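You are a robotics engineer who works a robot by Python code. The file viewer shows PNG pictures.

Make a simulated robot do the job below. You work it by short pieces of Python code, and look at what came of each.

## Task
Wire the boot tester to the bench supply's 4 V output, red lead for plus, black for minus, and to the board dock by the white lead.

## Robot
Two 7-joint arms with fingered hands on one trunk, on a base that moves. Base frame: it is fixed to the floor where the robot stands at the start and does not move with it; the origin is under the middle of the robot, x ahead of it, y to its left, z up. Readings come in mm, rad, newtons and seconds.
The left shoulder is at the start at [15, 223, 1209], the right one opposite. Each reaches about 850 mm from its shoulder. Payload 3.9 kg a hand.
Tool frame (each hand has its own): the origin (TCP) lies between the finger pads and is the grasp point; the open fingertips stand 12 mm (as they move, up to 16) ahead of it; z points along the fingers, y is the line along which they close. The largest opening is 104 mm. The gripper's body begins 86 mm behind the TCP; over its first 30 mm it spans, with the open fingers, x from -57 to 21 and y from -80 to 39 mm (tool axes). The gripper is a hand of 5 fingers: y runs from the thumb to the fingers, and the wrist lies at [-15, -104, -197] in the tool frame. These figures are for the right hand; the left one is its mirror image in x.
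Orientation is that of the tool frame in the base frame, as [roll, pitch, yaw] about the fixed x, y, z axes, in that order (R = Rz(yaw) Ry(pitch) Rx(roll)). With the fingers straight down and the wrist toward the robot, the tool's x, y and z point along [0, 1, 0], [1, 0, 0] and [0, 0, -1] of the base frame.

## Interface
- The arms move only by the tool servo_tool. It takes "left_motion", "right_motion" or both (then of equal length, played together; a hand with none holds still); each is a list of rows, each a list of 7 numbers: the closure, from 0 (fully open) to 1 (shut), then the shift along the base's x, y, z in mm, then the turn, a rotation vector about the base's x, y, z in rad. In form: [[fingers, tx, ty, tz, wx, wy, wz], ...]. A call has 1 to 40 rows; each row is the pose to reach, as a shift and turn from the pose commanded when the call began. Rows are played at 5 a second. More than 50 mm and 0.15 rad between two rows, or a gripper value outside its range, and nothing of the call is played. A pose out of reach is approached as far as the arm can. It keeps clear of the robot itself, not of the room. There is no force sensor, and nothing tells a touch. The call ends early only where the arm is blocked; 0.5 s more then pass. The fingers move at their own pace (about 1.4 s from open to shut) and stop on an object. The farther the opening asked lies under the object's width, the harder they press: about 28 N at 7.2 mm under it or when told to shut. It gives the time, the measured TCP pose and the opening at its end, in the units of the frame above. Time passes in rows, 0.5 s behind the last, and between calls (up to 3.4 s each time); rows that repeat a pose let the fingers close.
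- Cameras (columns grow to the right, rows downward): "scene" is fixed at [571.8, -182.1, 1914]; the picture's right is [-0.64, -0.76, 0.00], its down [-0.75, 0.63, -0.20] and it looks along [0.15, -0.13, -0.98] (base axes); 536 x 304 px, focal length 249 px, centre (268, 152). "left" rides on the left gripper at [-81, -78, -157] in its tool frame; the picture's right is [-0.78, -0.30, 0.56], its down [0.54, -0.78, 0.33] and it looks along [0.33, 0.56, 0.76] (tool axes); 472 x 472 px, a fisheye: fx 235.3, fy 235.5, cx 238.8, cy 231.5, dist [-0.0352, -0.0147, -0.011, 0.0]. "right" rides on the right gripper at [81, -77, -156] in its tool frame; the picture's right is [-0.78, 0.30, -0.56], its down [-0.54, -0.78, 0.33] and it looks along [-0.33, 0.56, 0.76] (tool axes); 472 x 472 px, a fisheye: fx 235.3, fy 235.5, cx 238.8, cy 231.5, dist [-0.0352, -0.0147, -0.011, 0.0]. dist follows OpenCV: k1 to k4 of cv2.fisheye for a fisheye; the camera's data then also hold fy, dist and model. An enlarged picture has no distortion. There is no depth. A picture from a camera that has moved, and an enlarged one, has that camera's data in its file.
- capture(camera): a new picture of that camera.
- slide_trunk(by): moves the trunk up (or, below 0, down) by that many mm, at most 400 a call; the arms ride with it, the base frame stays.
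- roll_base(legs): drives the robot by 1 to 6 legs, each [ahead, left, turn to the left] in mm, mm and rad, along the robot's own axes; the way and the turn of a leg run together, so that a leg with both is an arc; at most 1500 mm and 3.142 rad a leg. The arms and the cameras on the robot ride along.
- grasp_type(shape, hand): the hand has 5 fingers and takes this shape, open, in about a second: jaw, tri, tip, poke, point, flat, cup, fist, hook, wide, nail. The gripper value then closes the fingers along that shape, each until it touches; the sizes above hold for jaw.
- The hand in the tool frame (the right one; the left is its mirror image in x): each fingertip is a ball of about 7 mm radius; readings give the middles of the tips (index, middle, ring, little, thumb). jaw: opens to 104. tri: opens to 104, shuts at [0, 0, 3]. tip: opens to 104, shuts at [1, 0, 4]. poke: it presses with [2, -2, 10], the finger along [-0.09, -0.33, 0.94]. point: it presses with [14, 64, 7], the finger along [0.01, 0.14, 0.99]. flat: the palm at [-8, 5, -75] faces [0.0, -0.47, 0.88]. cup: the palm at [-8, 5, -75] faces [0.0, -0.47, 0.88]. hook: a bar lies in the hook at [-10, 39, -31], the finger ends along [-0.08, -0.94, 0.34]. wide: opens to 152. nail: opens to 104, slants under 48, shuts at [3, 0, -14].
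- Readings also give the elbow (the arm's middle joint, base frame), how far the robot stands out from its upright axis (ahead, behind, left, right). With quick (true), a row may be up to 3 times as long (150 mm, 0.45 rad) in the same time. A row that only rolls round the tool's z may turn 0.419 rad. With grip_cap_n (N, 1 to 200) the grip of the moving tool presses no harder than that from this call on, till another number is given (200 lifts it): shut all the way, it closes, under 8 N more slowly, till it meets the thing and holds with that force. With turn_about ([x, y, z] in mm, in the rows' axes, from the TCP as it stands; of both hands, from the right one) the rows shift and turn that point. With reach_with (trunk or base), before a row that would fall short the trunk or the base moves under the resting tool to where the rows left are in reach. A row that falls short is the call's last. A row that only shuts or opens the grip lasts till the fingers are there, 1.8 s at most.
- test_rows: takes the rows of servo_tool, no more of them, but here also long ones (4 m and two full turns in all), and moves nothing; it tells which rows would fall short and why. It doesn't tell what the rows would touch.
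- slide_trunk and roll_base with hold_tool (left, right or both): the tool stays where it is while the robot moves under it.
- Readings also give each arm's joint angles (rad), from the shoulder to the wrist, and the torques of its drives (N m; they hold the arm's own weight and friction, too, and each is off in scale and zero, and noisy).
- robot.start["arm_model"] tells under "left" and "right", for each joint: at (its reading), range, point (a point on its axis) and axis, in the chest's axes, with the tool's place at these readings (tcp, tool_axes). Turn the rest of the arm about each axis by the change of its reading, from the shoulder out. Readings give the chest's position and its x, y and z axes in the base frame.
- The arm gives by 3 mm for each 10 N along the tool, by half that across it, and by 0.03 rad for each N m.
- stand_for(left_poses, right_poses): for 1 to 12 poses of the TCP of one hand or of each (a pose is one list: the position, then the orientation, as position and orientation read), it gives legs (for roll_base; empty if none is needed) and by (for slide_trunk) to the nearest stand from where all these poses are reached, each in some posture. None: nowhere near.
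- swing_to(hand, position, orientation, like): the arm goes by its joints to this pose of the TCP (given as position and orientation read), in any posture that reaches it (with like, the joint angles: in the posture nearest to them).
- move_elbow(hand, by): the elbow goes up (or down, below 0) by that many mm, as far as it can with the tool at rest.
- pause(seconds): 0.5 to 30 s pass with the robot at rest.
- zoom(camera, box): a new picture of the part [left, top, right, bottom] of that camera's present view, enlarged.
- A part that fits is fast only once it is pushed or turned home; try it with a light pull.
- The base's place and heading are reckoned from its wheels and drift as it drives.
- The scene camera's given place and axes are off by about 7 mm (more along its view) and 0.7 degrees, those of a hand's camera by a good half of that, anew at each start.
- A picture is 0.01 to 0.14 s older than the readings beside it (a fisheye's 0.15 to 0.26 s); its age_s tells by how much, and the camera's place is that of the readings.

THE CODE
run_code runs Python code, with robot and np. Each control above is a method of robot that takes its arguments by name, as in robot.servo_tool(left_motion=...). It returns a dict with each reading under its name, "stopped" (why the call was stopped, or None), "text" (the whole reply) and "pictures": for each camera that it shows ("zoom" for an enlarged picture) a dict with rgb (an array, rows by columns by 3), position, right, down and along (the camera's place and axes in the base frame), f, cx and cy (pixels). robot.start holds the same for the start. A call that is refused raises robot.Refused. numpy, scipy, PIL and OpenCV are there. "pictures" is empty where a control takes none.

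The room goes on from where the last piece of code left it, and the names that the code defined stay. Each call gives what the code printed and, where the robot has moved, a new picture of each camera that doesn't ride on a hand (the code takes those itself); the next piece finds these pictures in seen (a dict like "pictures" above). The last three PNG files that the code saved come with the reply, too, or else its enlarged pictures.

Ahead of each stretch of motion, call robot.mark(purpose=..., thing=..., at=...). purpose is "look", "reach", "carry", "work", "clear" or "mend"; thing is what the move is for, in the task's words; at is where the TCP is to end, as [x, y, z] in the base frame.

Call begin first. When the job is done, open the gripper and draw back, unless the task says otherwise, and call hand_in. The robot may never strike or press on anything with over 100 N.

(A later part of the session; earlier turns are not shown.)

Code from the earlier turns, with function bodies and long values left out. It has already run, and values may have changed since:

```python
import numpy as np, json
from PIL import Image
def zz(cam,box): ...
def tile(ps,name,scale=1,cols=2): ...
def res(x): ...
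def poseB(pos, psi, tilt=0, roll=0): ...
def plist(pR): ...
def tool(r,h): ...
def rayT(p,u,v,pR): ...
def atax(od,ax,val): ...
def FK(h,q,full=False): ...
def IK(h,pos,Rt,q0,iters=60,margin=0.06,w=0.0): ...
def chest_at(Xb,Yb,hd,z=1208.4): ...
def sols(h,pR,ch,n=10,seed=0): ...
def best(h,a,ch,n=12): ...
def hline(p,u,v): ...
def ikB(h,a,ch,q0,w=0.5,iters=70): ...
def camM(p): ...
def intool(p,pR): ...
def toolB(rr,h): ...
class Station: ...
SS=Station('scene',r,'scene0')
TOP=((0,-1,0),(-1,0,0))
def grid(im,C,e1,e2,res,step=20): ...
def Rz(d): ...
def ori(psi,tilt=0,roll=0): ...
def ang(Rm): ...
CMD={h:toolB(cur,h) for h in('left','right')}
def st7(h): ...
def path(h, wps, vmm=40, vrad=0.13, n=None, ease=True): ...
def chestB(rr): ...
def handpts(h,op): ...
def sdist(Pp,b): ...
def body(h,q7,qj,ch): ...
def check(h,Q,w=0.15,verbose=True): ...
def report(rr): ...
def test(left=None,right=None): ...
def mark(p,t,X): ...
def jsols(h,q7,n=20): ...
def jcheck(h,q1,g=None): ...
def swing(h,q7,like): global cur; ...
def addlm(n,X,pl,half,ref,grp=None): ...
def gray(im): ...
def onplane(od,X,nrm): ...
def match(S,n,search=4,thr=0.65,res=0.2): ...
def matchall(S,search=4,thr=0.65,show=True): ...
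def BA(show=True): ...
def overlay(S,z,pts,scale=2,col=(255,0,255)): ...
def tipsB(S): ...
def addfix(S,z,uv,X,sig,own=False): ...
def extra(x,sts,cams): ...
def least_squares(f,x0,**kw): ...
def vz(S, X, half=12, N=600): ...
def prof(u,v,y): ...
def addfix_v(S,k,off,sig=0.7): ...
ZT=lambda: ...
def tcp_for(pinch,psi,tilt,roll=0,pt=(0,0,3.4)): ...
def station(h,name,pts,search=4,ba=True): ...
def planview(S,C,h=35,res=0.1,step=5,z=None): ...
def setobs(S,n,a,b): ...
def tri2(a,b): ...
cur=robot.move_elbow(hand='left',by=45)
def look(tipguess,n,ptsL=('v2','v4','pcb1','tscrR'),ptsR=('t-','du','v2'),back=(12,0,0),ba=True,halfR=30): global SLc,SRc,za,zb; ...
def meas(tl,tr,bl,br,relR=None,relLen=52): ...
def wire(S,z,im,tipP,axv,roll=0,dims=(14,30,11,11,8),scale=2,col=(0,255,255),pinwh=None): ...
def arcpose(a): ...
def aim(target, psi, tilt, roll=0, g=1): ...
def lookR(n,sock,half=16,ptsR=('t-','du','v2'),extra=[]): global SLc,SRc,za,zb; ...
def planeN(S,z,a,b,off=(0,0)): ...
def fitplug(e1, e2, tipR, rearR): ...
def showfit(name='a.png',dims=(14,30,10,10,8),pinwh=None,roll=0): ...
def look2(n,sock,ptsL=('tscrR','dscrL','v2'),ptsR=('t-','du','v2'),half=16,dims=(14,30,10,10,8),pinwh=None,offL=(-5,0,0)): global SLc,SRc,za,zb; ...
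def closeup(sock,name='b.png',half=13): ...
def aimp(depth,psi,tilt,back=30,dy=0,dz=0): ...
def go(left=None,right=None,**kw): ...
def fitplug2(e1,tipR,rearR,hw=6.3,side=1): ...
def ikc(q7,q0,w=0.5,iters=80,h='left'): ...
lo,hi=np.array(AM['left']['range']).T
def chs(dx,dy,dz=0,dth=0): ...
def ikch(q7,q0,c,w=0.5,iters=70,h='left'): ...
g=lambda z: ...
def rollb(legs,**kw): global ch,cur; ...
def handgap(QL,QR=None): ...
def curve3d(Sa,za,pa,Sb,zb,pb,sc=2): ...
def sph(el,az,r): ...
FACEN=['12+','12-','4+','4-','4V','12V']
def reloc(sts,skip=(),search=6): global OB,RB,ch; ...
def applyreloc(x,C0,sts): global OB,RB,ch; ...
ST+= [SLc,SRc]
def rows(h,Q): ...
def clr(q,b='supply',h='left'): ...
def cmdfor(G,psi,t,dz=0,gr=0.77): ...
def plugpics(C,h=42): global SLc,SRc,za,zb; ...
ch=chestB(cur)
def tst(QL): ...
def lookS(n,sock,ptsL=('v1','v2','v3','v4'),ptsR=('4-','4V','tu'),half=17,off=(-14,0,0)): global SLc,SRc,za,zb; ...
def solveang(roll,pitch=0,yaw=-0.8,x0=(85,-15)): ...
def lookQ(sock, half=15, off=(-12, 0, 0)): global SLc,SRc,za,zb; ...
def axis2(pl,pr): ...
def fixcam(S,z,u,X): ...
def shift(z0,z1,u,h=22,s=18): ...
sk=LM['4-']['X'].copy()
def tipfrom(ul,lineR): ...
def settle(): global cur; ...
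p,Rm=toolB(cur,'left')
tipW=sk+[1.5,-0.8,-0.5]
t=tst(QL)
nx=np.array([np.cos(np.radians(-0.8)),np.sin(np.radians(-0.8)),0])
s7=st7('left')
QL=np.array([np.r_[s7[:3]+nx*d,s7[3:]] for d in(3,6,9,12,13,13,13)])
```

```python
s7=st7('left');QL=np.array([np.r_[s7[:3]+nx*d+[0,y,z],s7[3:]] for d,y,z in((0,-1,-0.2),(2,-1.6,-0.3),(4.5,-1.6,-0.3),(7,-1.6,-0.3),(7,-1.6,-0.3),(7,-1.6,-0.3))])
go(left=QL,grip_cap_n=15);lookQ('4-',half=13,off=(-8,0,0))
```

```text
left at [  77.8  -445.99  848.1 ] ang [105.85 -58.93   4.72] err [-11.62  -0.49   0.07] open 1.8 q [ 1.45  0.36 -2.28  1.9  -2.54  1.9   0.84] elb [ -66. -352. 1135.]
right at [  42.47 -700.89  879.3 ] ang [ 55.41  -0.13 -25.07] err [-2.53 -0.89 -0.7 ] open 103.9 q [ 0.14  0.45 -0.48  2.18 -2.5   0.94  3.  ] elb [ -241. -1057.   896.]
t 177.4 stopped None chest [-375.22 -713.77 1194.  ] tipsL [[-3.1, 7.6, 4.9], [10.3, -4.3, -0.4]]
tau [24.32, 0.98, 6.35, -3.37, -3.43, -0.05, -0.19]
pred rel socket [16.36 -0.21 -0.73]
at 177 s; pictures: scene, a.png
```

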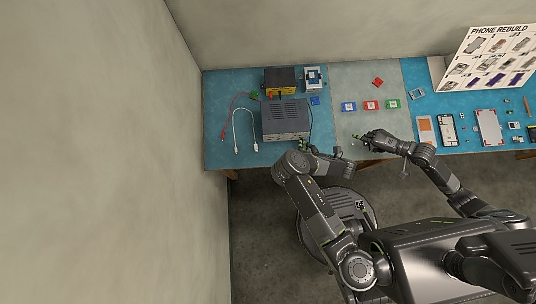

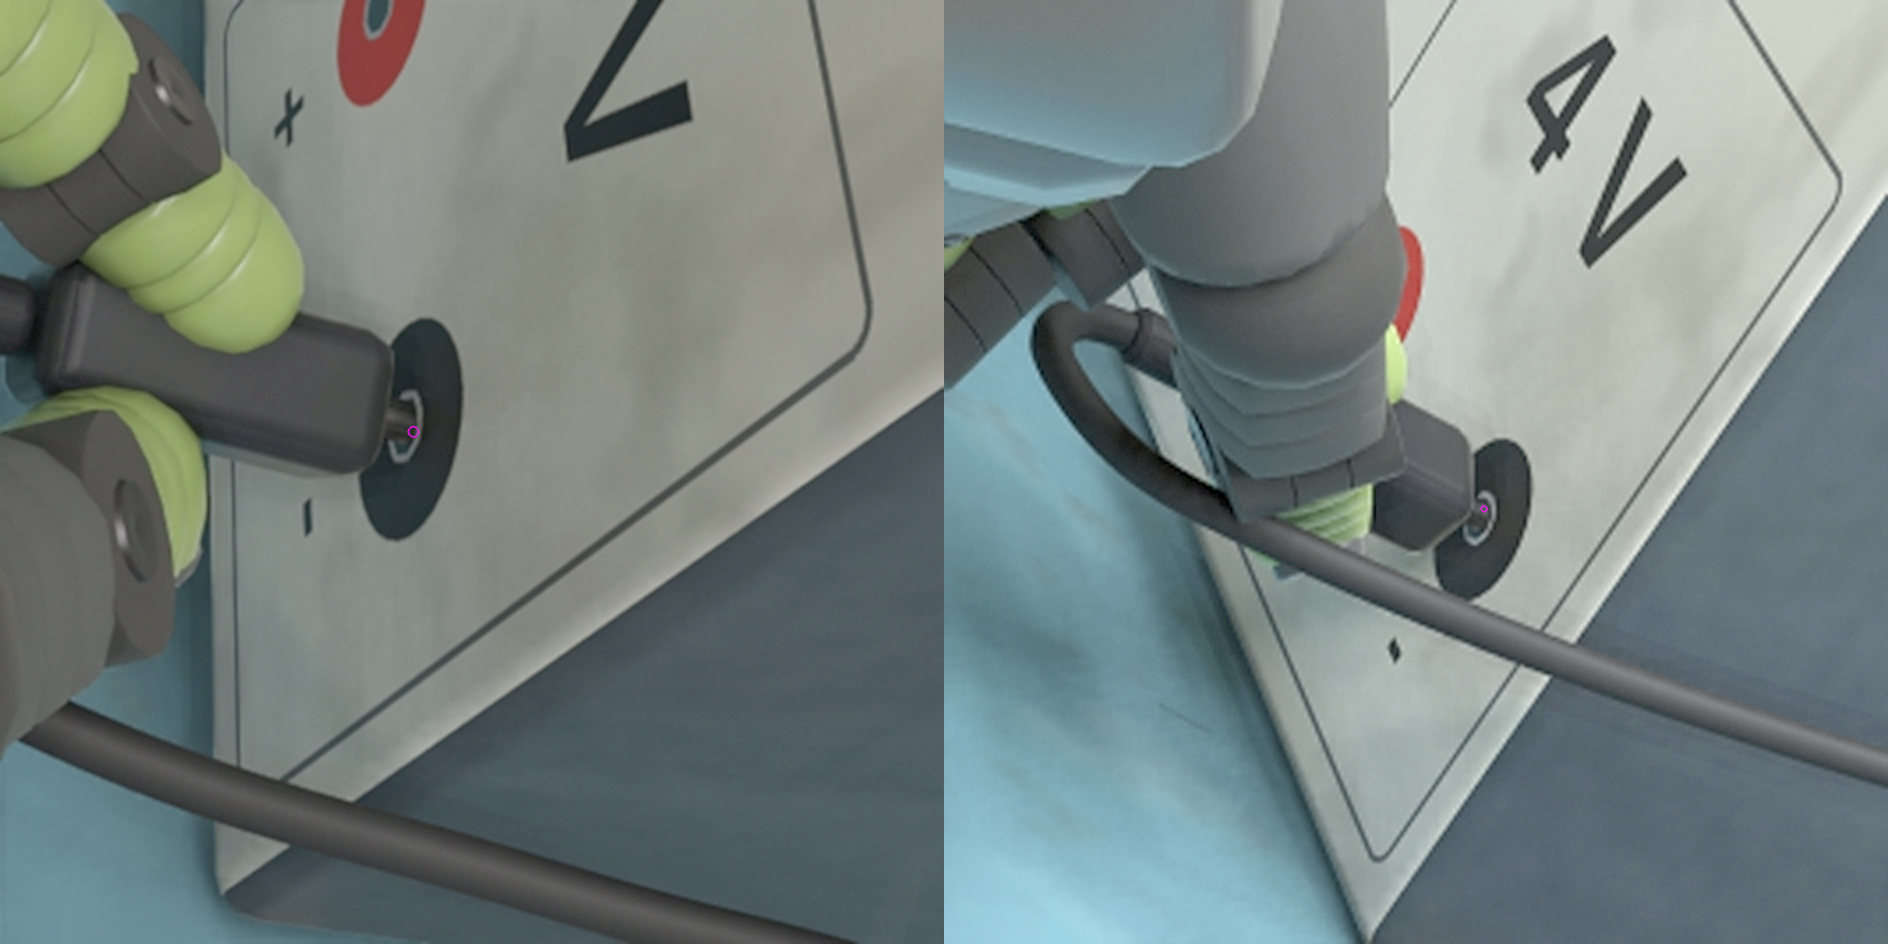

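```python
a=axis2(((20,315),(403,419)),((1405,403),(1455,432)))
s7=st7('left');b=np.array([-2.2,-1.2,0.2])
u=np.r_[s7[:3]-nx*9.4,s7[3:]];u1=np.r_[s7[:3]-nx*5,s7[3:]];u2=u.copy();u2[6]=0.8
Pp=sk-nx*39.5
tq=np.r_[tcp_for(Pp,89.2,-28,0,(0,-1,4))-b,89.2,-28,0,0.8];print(u,tq)
mid=np.r_[tcp_for(sk-nx*31+[0,0,2],98,-43,2.5,(0,-1,4))-b,98,-43,2.5,0.8]
go(left=np.array([u1,u,u2]),grip_cap_n=9)
QL=path('left',[mid,tq],vmm=10,vrad=0.14,ease=False);check('left',QL)
go(left=np.vstack([QL,QL[-1],QL[-1]]))
pin=np.array([-20.,0,12]);lookQ('4-',half=16,off=(-20,0,0))
```

```text
axis yaw -1.8 pitch -4.2 planes 37.0
[  80.02 -445.37  848.03  105.    -59.      5.      1.  ] [  61.87 -440.76  845.68   89.2   -28.      0.      0.8 ]
left at [  77.28 -447.99  848.5 ] ang [105.45 -59.15   4.99] err [-2.74 -2.62  0.47] open 22.3 q [ 1.45  0.36 -2.28  1.91 -2.55  1.91  0.85] elb [ -66. -352. 1135.]
right at [  44.07 -700.7   878.5 ] ang [ 55.24  -0.   -25.01] err [-0.93 -0.7  -1.5 ] open 103.9 q [ 0.14  0.45 -0.48  2.18 -2.5   0.94  3.  ] elb [ -241. -1057.   896.]
t 179.0 stopped None chest [-372.32 -714.49 1195.4 ] tipsL [[-0.1, 18.7, 4.6], [-0.2, -18.5, 3.3]]
tau [18.28, 2.04, 4.07, -0.49, -0.38, 0.51, -0.11]
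left 5 rows ikerr 0.0 q [ 1.61  0.53 -2.24  2.02 -2.35  1.63  0.17] elbow [ -91. -300. 1187.] {'table': (27, 'lPIP', 0), 'supply': (13, 'ttip', 0)}
left at [  59.23 -442.05  845.9 ] ang [ 89.77 -28.08   0.13] err [-2.64 -1.29  0.22] open 22.2 q [ 1.66  0.49 -2.3   2.03 -2.31  1.6   0.23] elb [ -83. -308. 1198.]
right at [  44.12 -700.42  878.5 ] ang [ 55.29  -0.13 -25.01] err [-0.88 -0.42 -1.5 ] open 103.9 q [ 0.14  0.45 -0.48  2.18 -2.5   0.94  3.  ] elb [ -241. -1057.   896.]
t 180.5 stopped None chest [-372.42 -714.19 1195.4 ] tipsL [[-0.1, 18.7, 4.6], [-0.2, -18.5, 3.3]]
tau [17.6, 1.05, 4.52, -1.04, -0.19, 0.42, -0.13]
pred rel socket [-18.51   1.39   2.38]
at 181 s; pictures: scene, a.png
```

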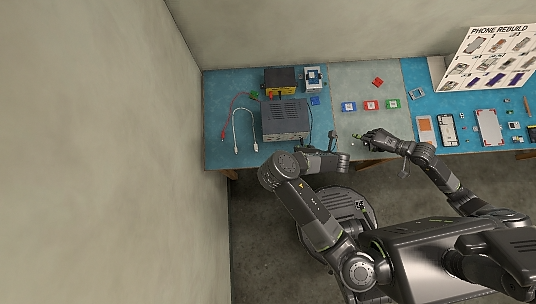

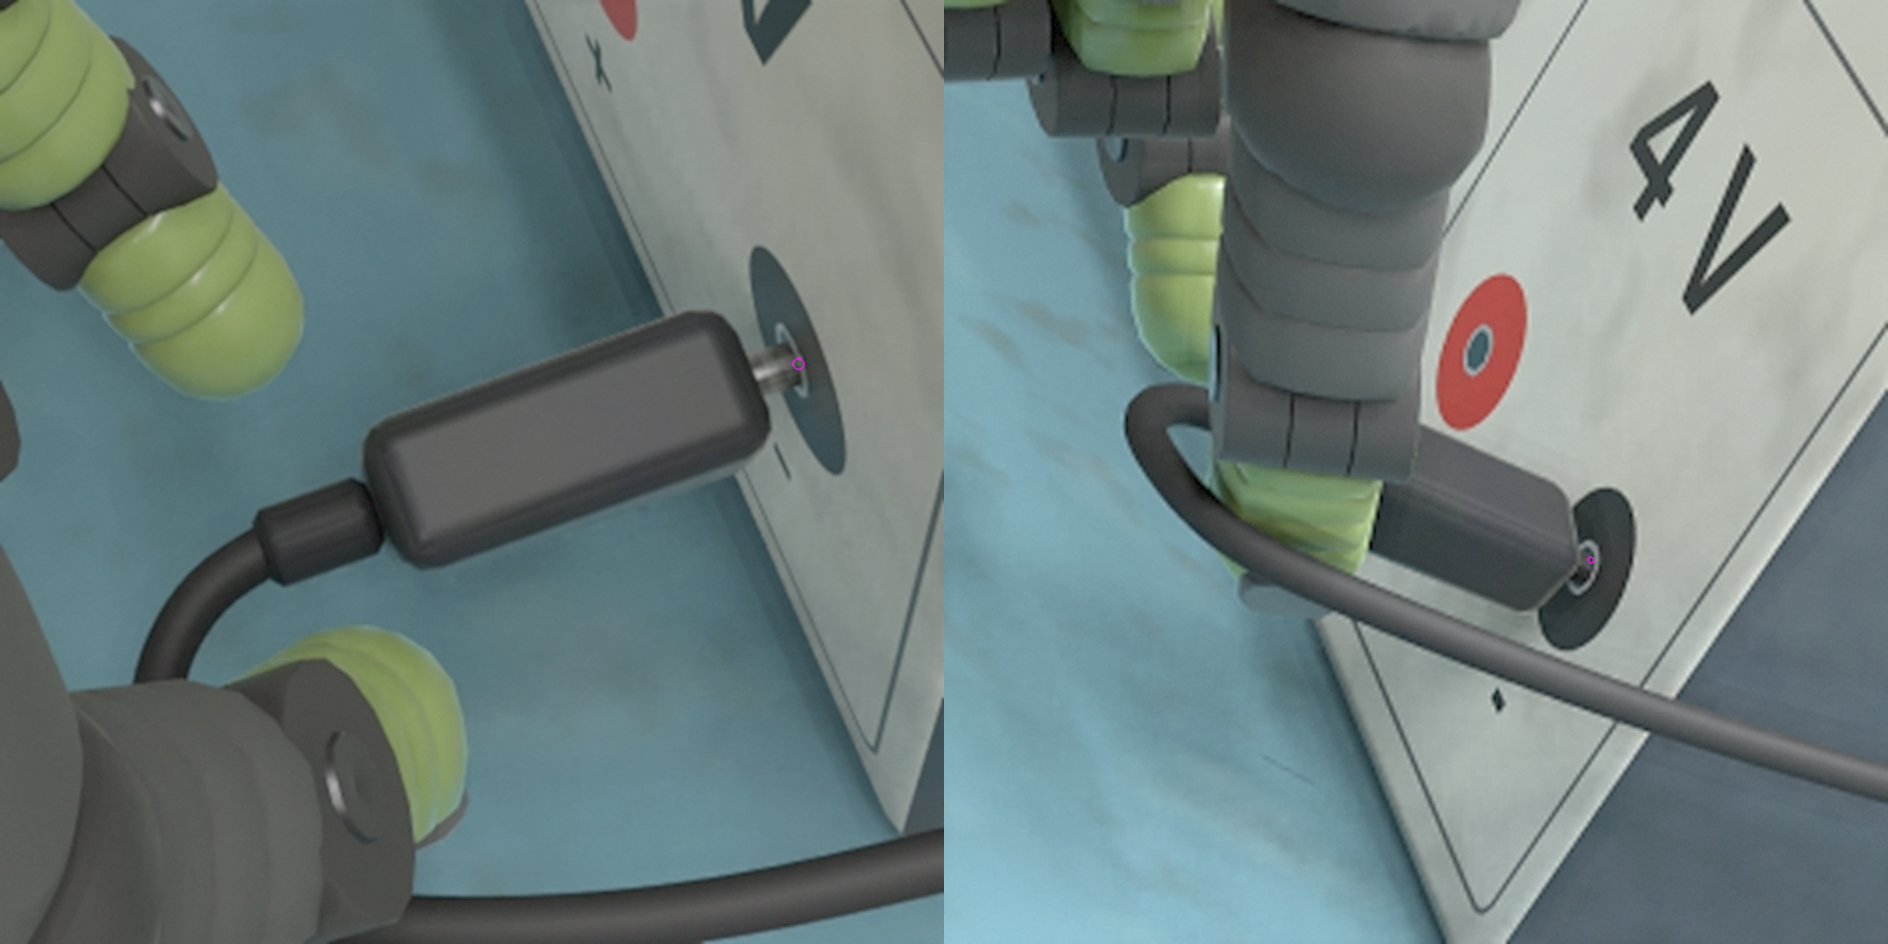

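```python
s7=st7('left');s7[1]-=0.6;s7[6]=1
QL=np.array([s7]+[np.r_[s7[:3]+nx*d,s7[3:]] for d in(3,6,9,12,13,13,13)]);check('left',QL)
go(left=QL,grip_cap_n=11);lookQ('4-',half=16,off=(-20,0,0))
```

```text
left 8 rows ikerr 0.0 q [ 1.57  0.55 -2.18  1.98 -2.37  1.65  0.11] elbow [ -94. -296. 1176.] {'table': (36, 'itip', 0), 'supply': (18, 'itip', 7)}
left at [  63.31 -442.02  844.8 ] ang [ 89.74 -27.44  -0.13] err [-11.56  -0.48  -0.88] open 0.0 q [ 1.66  0.49 -2.29  2.   -2.29  1.59  0.2 ] elb [ -82. -312. 1200.]
right at [  42.73 -700.57  879.4 ] ang [ 55.43  -0.32 -25.13] err [-2.27 -0.57 -0.6 ] open 103.9 q [ 0.14  0.45 -0.48  2.18 -2.5   0.94  3.  ] elb [ -241. -1057.   898.]
t 183.3 stopped None chest [-376.59 -712.92 1195.3 ] tipsL [[-0.4, 8.8, 3.7], [2.3, -7.4, 2.9]]
tau [24.65, 0.88, 7.46, -4.32, -4.46, 0.05, 0.27]
pred rel socket [-14.44   1.41   1.02]
at 183 s; pictures: scene, a.png
```

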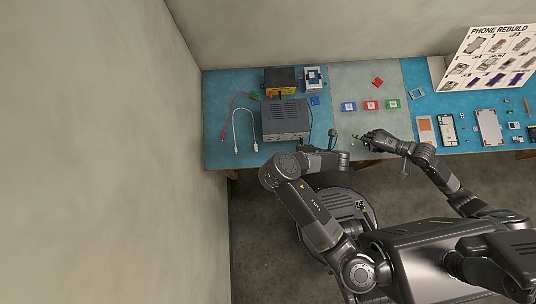

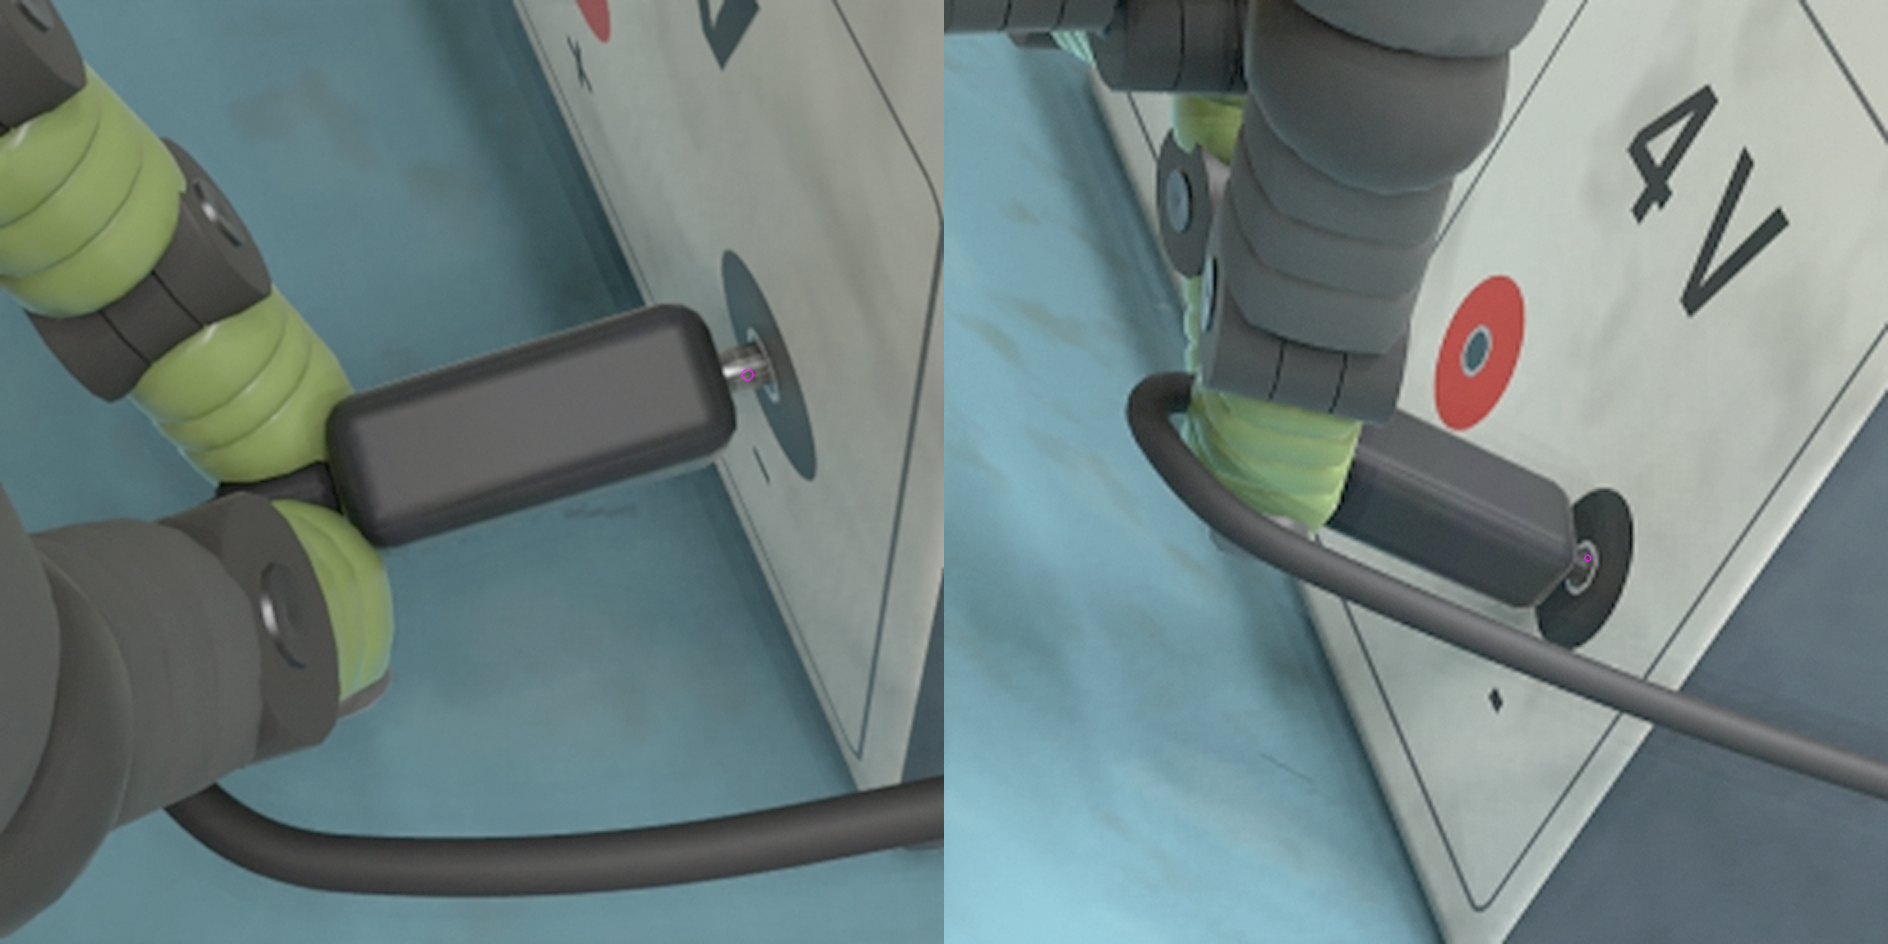

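```python
s7=st7('left')
QL=np.array([np.r_[s7[:3]+nx*d+[0,y,0],s7[3:]] for d,y in((-1,-1.2),(0,-2),(2,-2),(4.5,-2),(4.5,-2),(4.5,-2),(4.5,-2))])
go(left=QL,grip_cap_n=13);lookQ('4-',half=16,off=(-20,0,0))
```

```text
left at [  64.16 -443.01  845.5 ] ang [ 90.11 -27.33  -0.18] err [-15.21   0.6   -0.18] open 0.0 q [ 1.66  0.48 -2.29  1.99 -2.28  1.59  0.19] elb [ -83. -316. 1200.]
right at [  42.48 -700.39  879.5 ] ang [ 55.43  -0.32 -25.13] err [-2.52 -0.39 -0.5 ] open 103.9 q [ 0.14  0.45 -0.48  2.18 -2.5   0.94  3.  ] elb [ -240. -1055.   899.]
t 184.8 stopped None chest [-377.41 -712.65 1195.9 ] tipsL [[-0.4, 8.8, 3.7], [2.5, -5.1, 3.1]]
tau [26.29, -0.58, 8.41, -4.95, -5.52, -0.33, 0.28]
pred rel socket [-13.59   0.58   1.67]
at 185 s; pictures: scene, a.png
```

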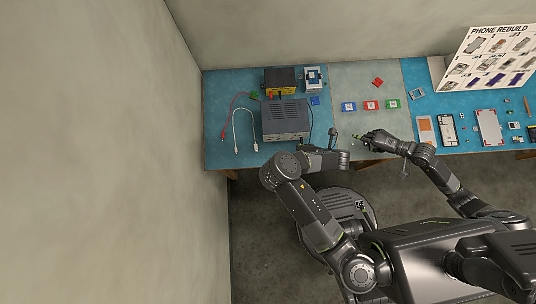

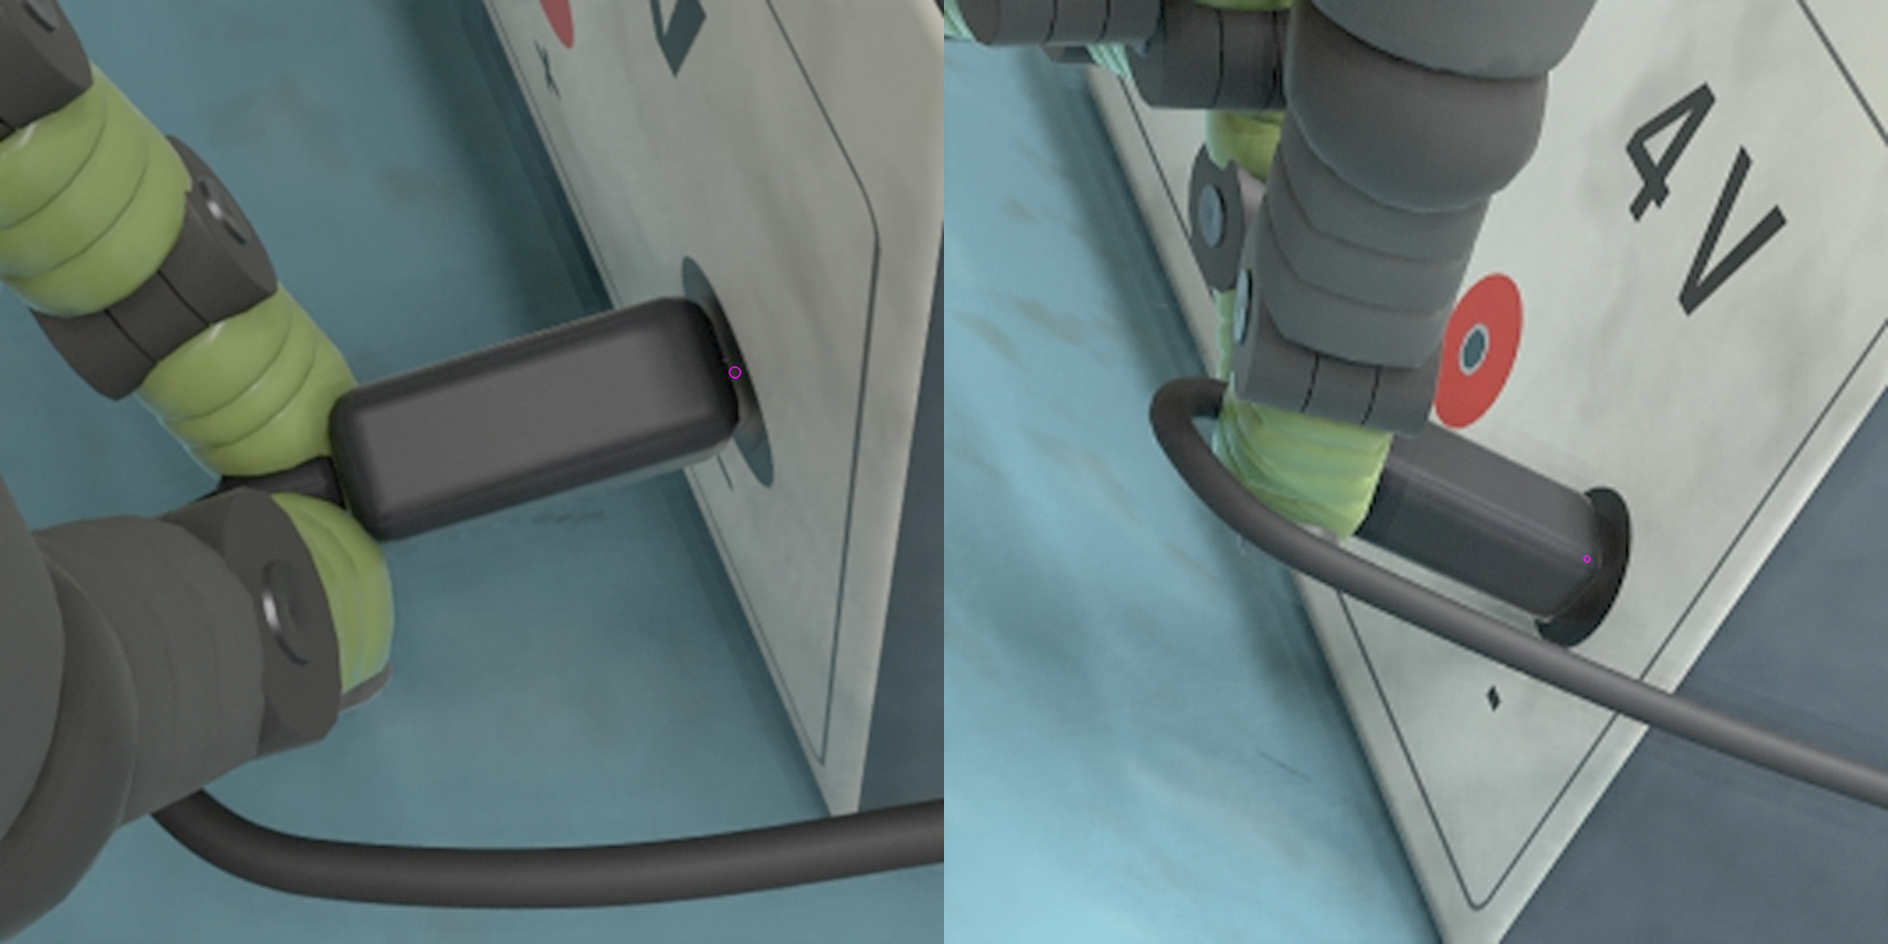

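```python
s7=st7('left')
QL=np.array([np.r_[s7[:3]+nx*d,s7[3:]] for d in(-6,-12.5,-14.5,-14.5)])
go(left=QL,grip_cap_n=10)
s7=st7('left');o=s7.copy();o[6]=0.8
mark('clear','black plug in the supply',s7[:3]+[-10,25,80])
QL=path('left',[list(s7[:3]+[-2,0,18])+[89,-25,0,0.78],[52,-415,925,92,-12,0,0.75]],vmm=35)
QL=np.vstack([o,QL]);QL[1:,6]=np.linspace(0.79,0.75,len(QL)-1);check('left',QL)
go(left=np.vstack([QL,QL[-1]]))
SRc=Station('right',cur,'R');SLc=Station('left',cur,'L')
tile([g(SLc.base),g(SRc.zoom(sk+[-12,0,0],18,False))],'a.png',2)
z=zz('scene',[195,65,345,170]);tile([z],'b.png',2,1)
```

```text
left at [  63.87 -443.47  846.2 ] ang [ 89.69 -28.13   0.08] err [-0.99 -0.06  0.52] open 0.0 q [ 1.66  0.49 -2.29  2.02 -2.31  1.6   0.22] elb [ -85. -314. 1199.]
right at [  43.8  -700.16  877.9 ] ang [ 55.32  -0.06 -25.01] err [-1.2  -0.16 -2.1 ] open 103.9 q [ 0.14  0.45 -0.48  2.18 -2.5   0.94  3.  ] elb [ -239. -1056.   901.]
t 185.8 stopped None chest [-371.65 -712.87 1195.4 ] tipsL [[-1.2, 8.9, 4.7], [1.3, -6.4, 3.2]]
tau [18.36, 0.7, 4.75, -0.07, -0.2, 0.23, -0.23]
left 7 rows ikerr 0.0 q [ 1.81  0.64 -2.11  2.02 -1.94  1.71 -0.2 ] elbow [-115. -272. 1243.] {'table': (36, 'itip', 0), 'supply': (27, 'itip', 0)}
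left at [  50.92 -416.99  925.1 ] ang [ 92.24 -12.2    0.03] err [-1.08 -1.99  0.1 ] open 25.4 q [ 1.89  0.6  -2.2   2.02 -1.9   1.64 -0.16] elb [-112. -280. 1265.]
right at [  43.62 -699.92  877.8 ] ang [ 55.32  -0.06 -25.01] err [-1.38  0.08 -2.2 ] open 103.9 q [ 0.14  0.45 -0.48  2.19 -2.5   0.94  3.  ] elb [ -239. -1056.   901.]
t 188.2 stopped None chest [-371.77 -712.71 1195.  ] tipsL [[0.1, 19.3, 3.3], [1.0, -20.9, 3.1]]
tau [18.42, 0.22, 4.87, -2.0, -0.28, 0.38, -0.11]
at 188 s; pictures: scene, a.png, b.png
```

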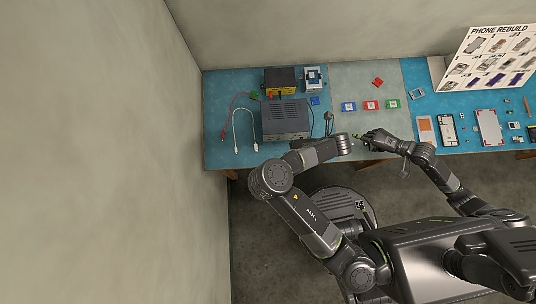

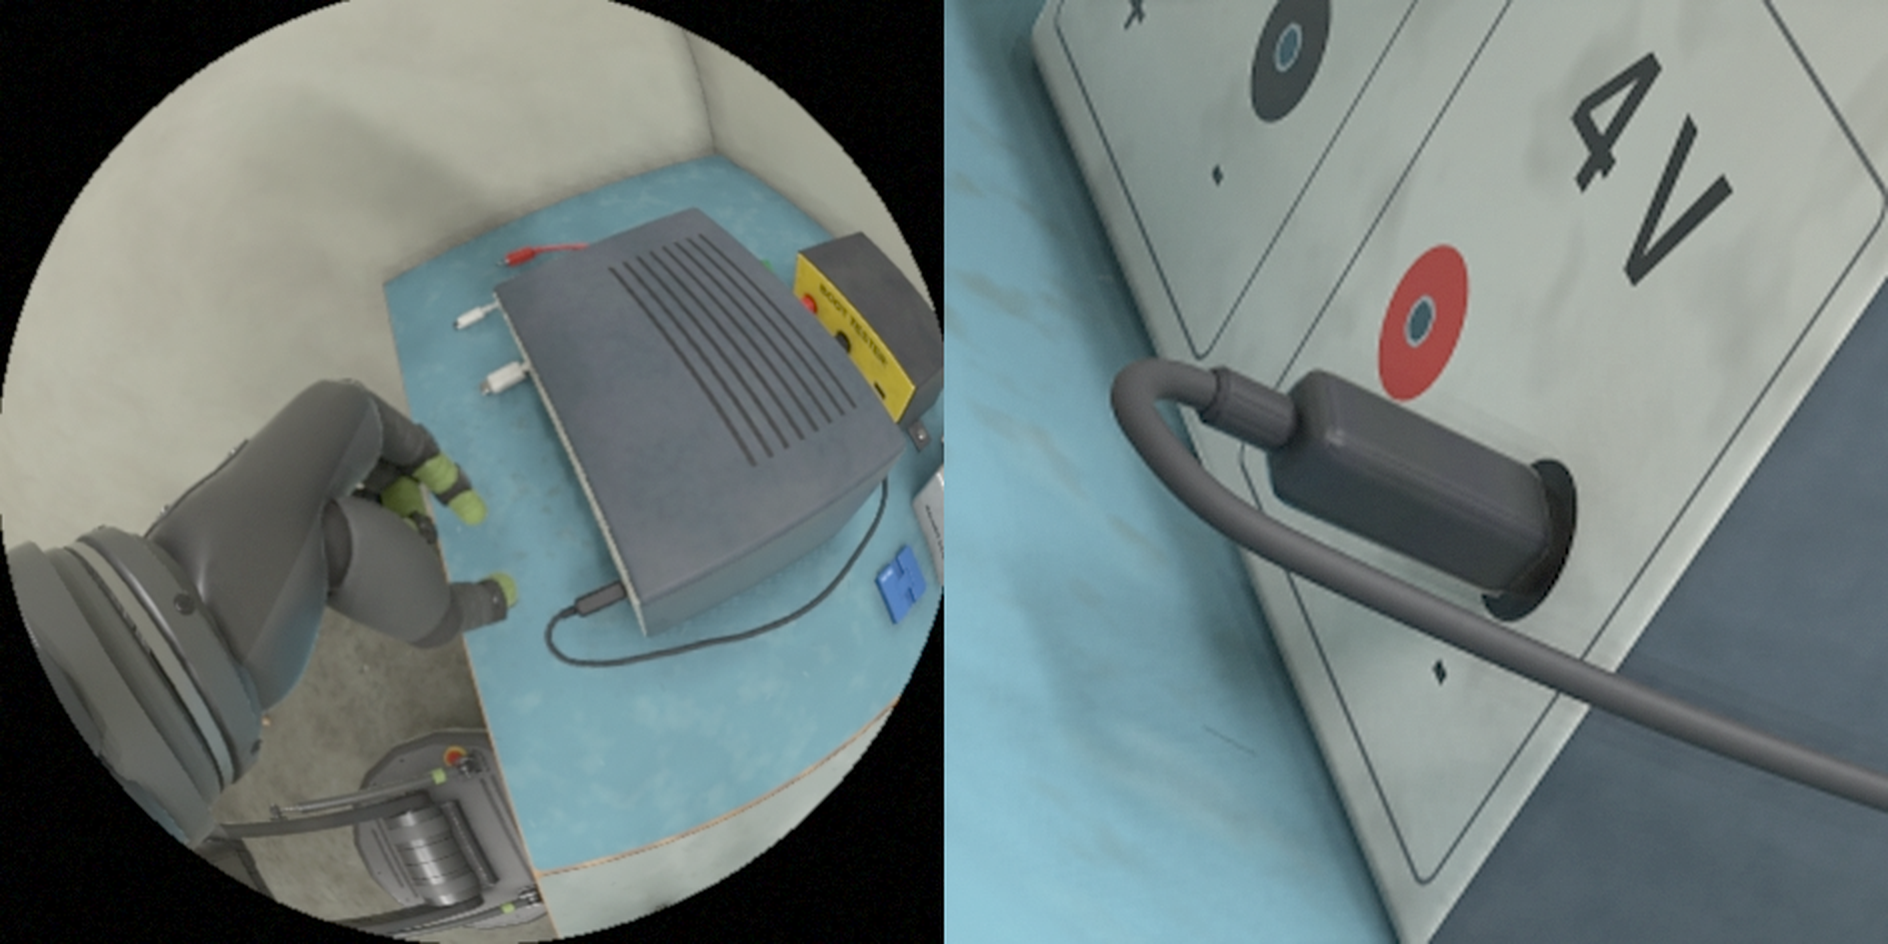

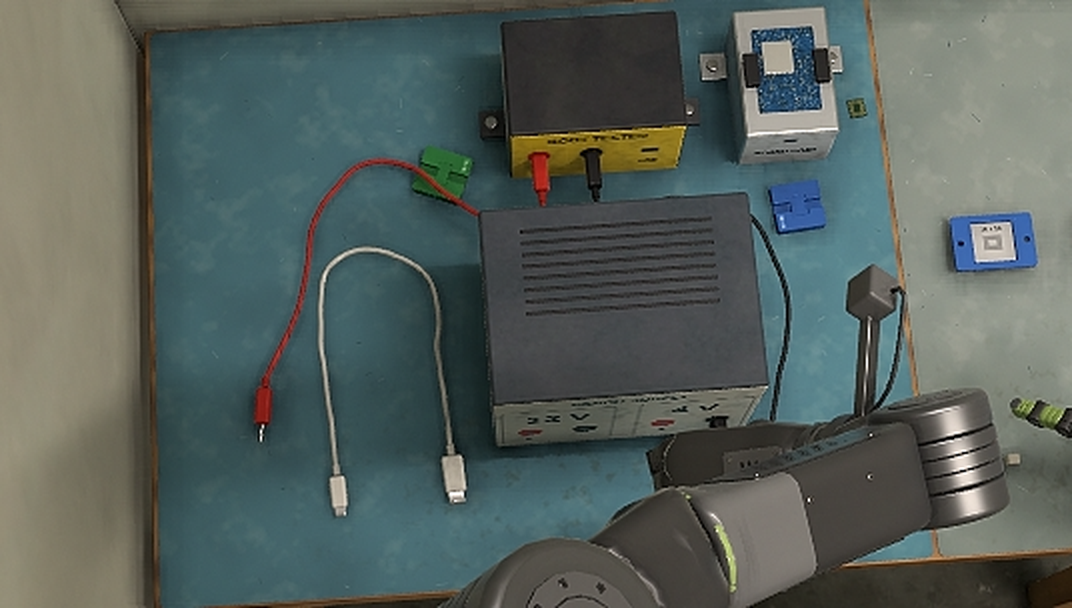

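```python
S=station('left','L41',['v1','v2','v3','v4','t+','tu','blue'],3,True)
zs=SS.zoom(np.array([130,-170,805.]),45,False);zs2=SS.zoom(np.array([260,-200,805.]),45,False)
C=np.array([190,-175,804.])
im=SS.rect(C,*TOP,130,160,0.33,SS.zoom(C,62,False));Image.fromarray(grid(im,C,*TOP,0.33,20)).save('a.png')
C1=np.array([155,-84,805.3]);C2=np.array([82,-238,804]);C3=np.array([78,-146,803.5])
tile([g({'rgb':planview(S,c,35,0.11,5,S.zoom(c,25,False))}) for c in(C1,C3,C2)],'b.png',1,3)
```

```text
L41 matched []
at 188 s; pictures: a.png, b.png
```

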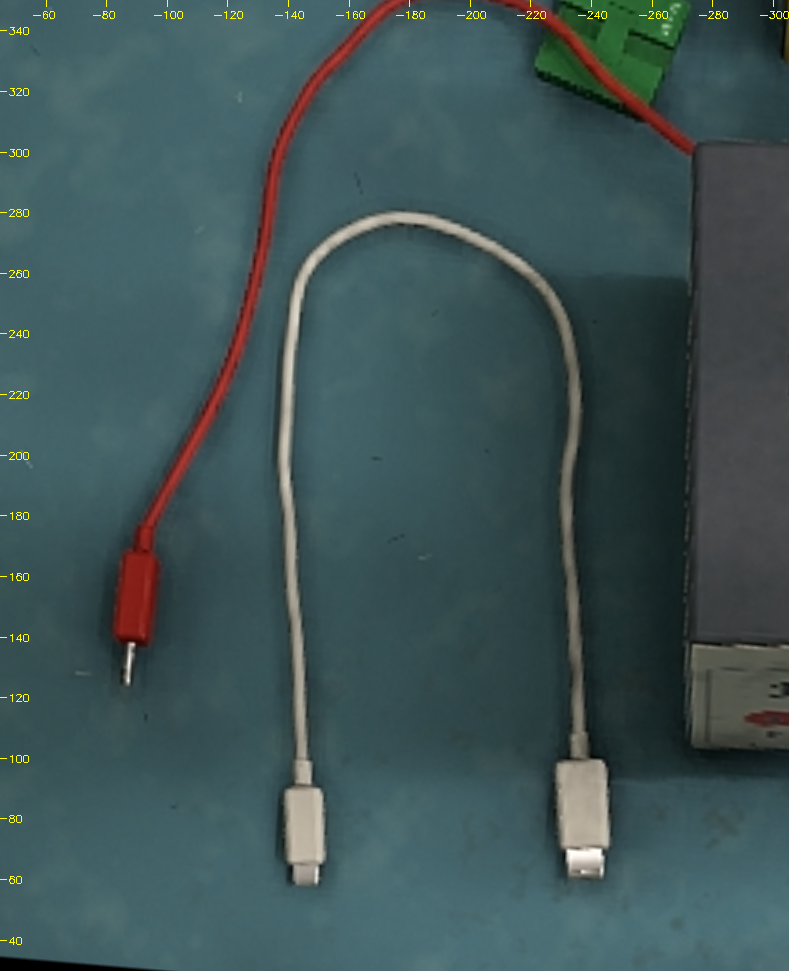

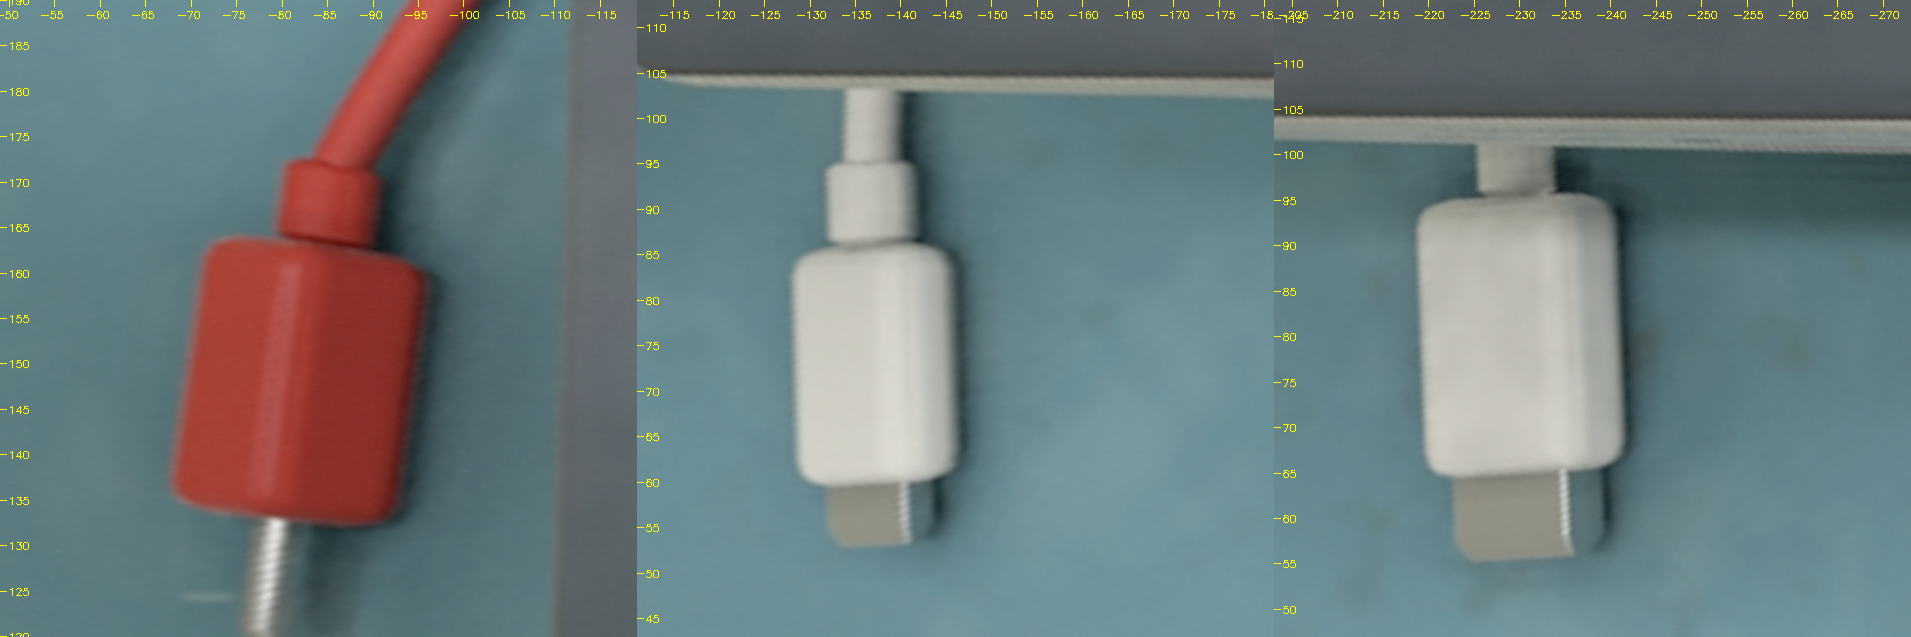

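```python
ST=[S for S in ST if S.obs]
print('U at face',[(t,clr([79,-402,846,269,t,0,1]),clr([79,-402,846,280,t,0,1])) for t in(30,35,40,45,50,60)])
print('U pick table',[(t,clr([160,-90,813,83.5,t,0,0.75],'table')) for t in(35,45,55)])
ch0=chestB(cur);qn=np.array(cur['left_joint angles'])
seq=[('pre',[120,-200,900,88,15,0]),('pick',[162,-90,813,83.5,42,0]),('a',[90,-170,880,130,42,0]),('b',[30,-270,860,180,42,0]),('c',[35,-360,850,225,42,0]),('sup',[60,-402,846,270,42,0]),('sup2',[79,-402,846,280,55,0]),('m',[60,-300,880,272,25,0]),('A',[85,-222,813,272,15,0]),('d',[140,-220,1000,225,15,0]),('e',[220,-300,1020,180,15,0]),('f',[280,-400,960,130,15,0]),('tu',[290,-415,846,89,15,0]),('du',[305,-528,846,89,0,0])]
for d in[(130,0,0),(130,60,0),(130,60,70),(190,64,0),(190,64,70),(160,0,0),(160,0,60),(160,-40,0)]:
    c=chs(*d);q=qn.copy();o=[]
    for nm,q7 in seq:
        q,e,el=ikch(q7,q,c,w=0.3,iters=50);m=np.minimum(q-lo,hi-q);o.append('%s:%s%.2f(%d)'%(nm,'!' if e>1 else '',m.min(),m.argmin()+1))
    print(d,' '.join(o))
```

```text
U at face [(30, ' -5 lPIP  ', ' -9 lPIP  '), (35, '  0 lPIP  ', ' -4 lPIP  '), (40, '  5 lPIP  ', '  1 lPIP  '), (45, ' 11 lPIP  ', '  6 lPIP  '), (50, ' 12 itip  ', ' 11 itip  '), (60, ' 12 itip  ', ' 11 itip  ')]
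U pick table [(35, '  3 itip  '), (45, '  3 itip  '), (55, '  4 itip  ')]
(130, 0, 0) pre:0.24(6) pick:0.43(6) a:!0.03(6) b:0.15(6) c:0.72(4) sup:0.29(4) sup2:0.26(4) m:0.54(4) A:0.96(6) d:0.12(6) e:!0.03(6) f:!0.03(6) tu:0.29(6) du:0.35(6)
(130, 60, 0) pre:0.21(6) pick:0.32(6) a:!0.03(6) b:0.25(6) c:0.56(4) sup:0.18(4) sup2:0.17(4) m:0.38(4) A:0.84(4) d:0.22(6) e:!0.03(6) f:!0.03(6) tu:0.26(6) du:0.31(6)
(130, 60, 70) pre:0.30(6) pick:0.46(6) a:0.08(6) b:0.33(6) c:0.72(4) sup:0.37(4) sup2:0.38(4) m:0.50(4) A:1.00(4) d:0.32(6) e:0.07(6) f:0.04(6) tu:0.33(6) du:0.27(2)
(190, 64, 0) pre:0.14(6) pick:0.27(6) a:0.03(6) b:0.30(6) c:0.41(4) sup:0.07(4) sup2:0.07(4) m:0.24(4) A:0.68(4) d:0.21(6) e:0.07(6) f:0.10(6) tu:0.28(6) du:0.31(6)
(190, 64, 70) pre:0.25(6) pick:0.38(6) a:0.12(6) b:0.40(6) c:0.58(4) sup:0.27(4) sup2:0.30(4) m:0.37(4) A:0.84(4) d:0.33(6) e:0.16(6) f:0.16(6) tu:0.32(6) du:0.35(6)
(160, 0, 0) pre:0.21(6) pick:0.39(6) a:!0.03(6) b:0.17(6) c:0.65(4) sup:0.24(4) sup2:!0.03(3) m:0.48(4) A:0.25(1) d:0.35(2) e:!0.03(2) f:!0.03(2) tu:!0.03(2) du:!0.03(2)
(160, 0, 60) pre:0.32(6) pick:0.52(6) a:0.09(6) b:0.26(6) c:0.78(4) sup:0.39(4) sup2:0.39(4) m:0.58(4) A:!0.03(1) d:0.21(1) e:!0.03(2) f:!0.03(2) tu:!0.03(2) du:!0.03(2)
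(160, -40, 0) pre:0.26(6) pick:0.48(6) a:!0.03(6) b:0.11(6) c:0.77(4) sup:0.34(4) sup2:0.30(4) m:0.61(4) A:0.17(1) d:0.29(1) e:!0.03(2) f:!0.03(2) tu:!0.03(2) du:!0.03(2)
at 188 s; pictures: none, as the robot has not moved
```

```python
def trunk(by):
    global cur,ch
    old={h:toolB(cur,h) for h in('left','right')}
    cur=robot.slide_trunk(by=by)
    for h in old:
        p,Rm=toolB(cur,h);CMD[h]=(CMD[h][0]+p-old[h][0],Rm@old[h][1].T@CMD[h][1])
    ch=chestB(cur);report(cur)
print(cur['trunk travel left (down, up)'])
mark('reach','red lead, free plug',[162,-90,813])
trunk(70)
print(cur['trunk travel left (down, up)'])
if toolB(cur,'left')[0][2]>975:
    rollb([[156,41,0]])
```

```text
[-310.0, 82.0]
left at [  49.33 -414.67  994.5 ] ang [ 92.26 -12.2   -0.03] err [-1.08 -1.99  0.1 ] open 25.4 q [ 1.63  0.69 -1.92  2.   -2.05  1.83 -0.26] elb [-129. -261. 1274.]
right at [  44.55 -698.49  946.9 ] ang [ 55.32  -0.06 -25.01] err [-1.38  0.08 -2.2 ] open 103.9 q [-0.03 -0.04 -0.13  2.15 -2.51  1.26  2.49] elb [-305. -912.  942.]
t 189.7 stopped None chest [-379.77 -712.15 1265.8 ] tipsL [[0.1, 19.3, 3.3], [1.0, -20.9, 3.1]]
[-380.0, 12.0]
base [-201.64 -651.89   -0.  ] 0.0010000000000000009
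left at [ 198.52 -357.13  994.5 ] ang [ 92.14 -12.15  -0.03] err [-1.08 -1.99  0.1 ] open 25.4 q [ 1.63  0.69 -1.92  2.   -2.04  1.83 -0.26] elb [  18. -205. 1276.]
right at [ 192.54 -640.33  948.1 ] ang [ 55.33   0.06 -24.9 ] err [-1.38  0.08 -2.2 ] open 103.9 q [-0.03 -0.04 -0.13  2.15 -2.52  1.27  2.5 ] elb [-158. -855.  939.]
t 191.6 stopped None chest [-231.74 -654.22 1266.5 ] tipsL [[0.1, 19.3, 3.3], [1.0, -20.9, 3.1]]
at 192 s; pictures: scene
```

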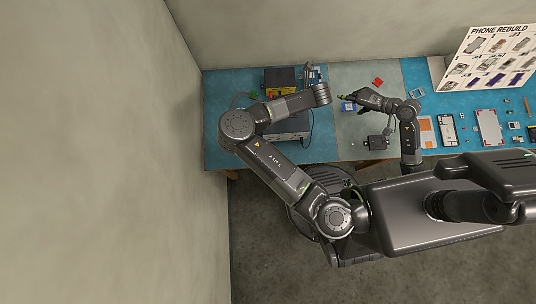

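```python
SLc=Station('left',cur,'L42');SRc=Station('right',cur,'R42')
xr,C0=reloc([SLc,SRc],FACEN)
tile([g(SLc.zoom(np.array([295,-385,845.]),60,False)),g(SRc.zoom(np.array([300,-420,850.]),50,False))],'a.png',2)
```

```text
drift [-1.58  1.24] 0.059498506926737145 [{'v1': 0.2, 'v2': 0.2, 'v4': 0.2, 'dscrL': 0.4, 'scA': 0.8, 'scC': 0.5, 'blue': 0.2, 't-': 0.2, 'tu': 0.2, 'tB': 0.2, 'tR': 0.2, 'du': 0.2, 'tscrR': 0.5}, {'v1': 0.1, 'v2': 0.1, 'v3': 0.1, 'v4': 0.1, 'pcb1': 0.1, 'pcb2': 0.1, 'tu': 0.1, 'tR': 0.2, 'du': 0.1, 'dB': 0.1, 'dK': 0.1}] [array([-1.17, -0.1 , -1.26,  1.38,  1.42, -0.69]), array([ 0.51, -0.32,  0.59,  0.91,  1.89, -0.85])]
at 192 s; pictures: a.png
```

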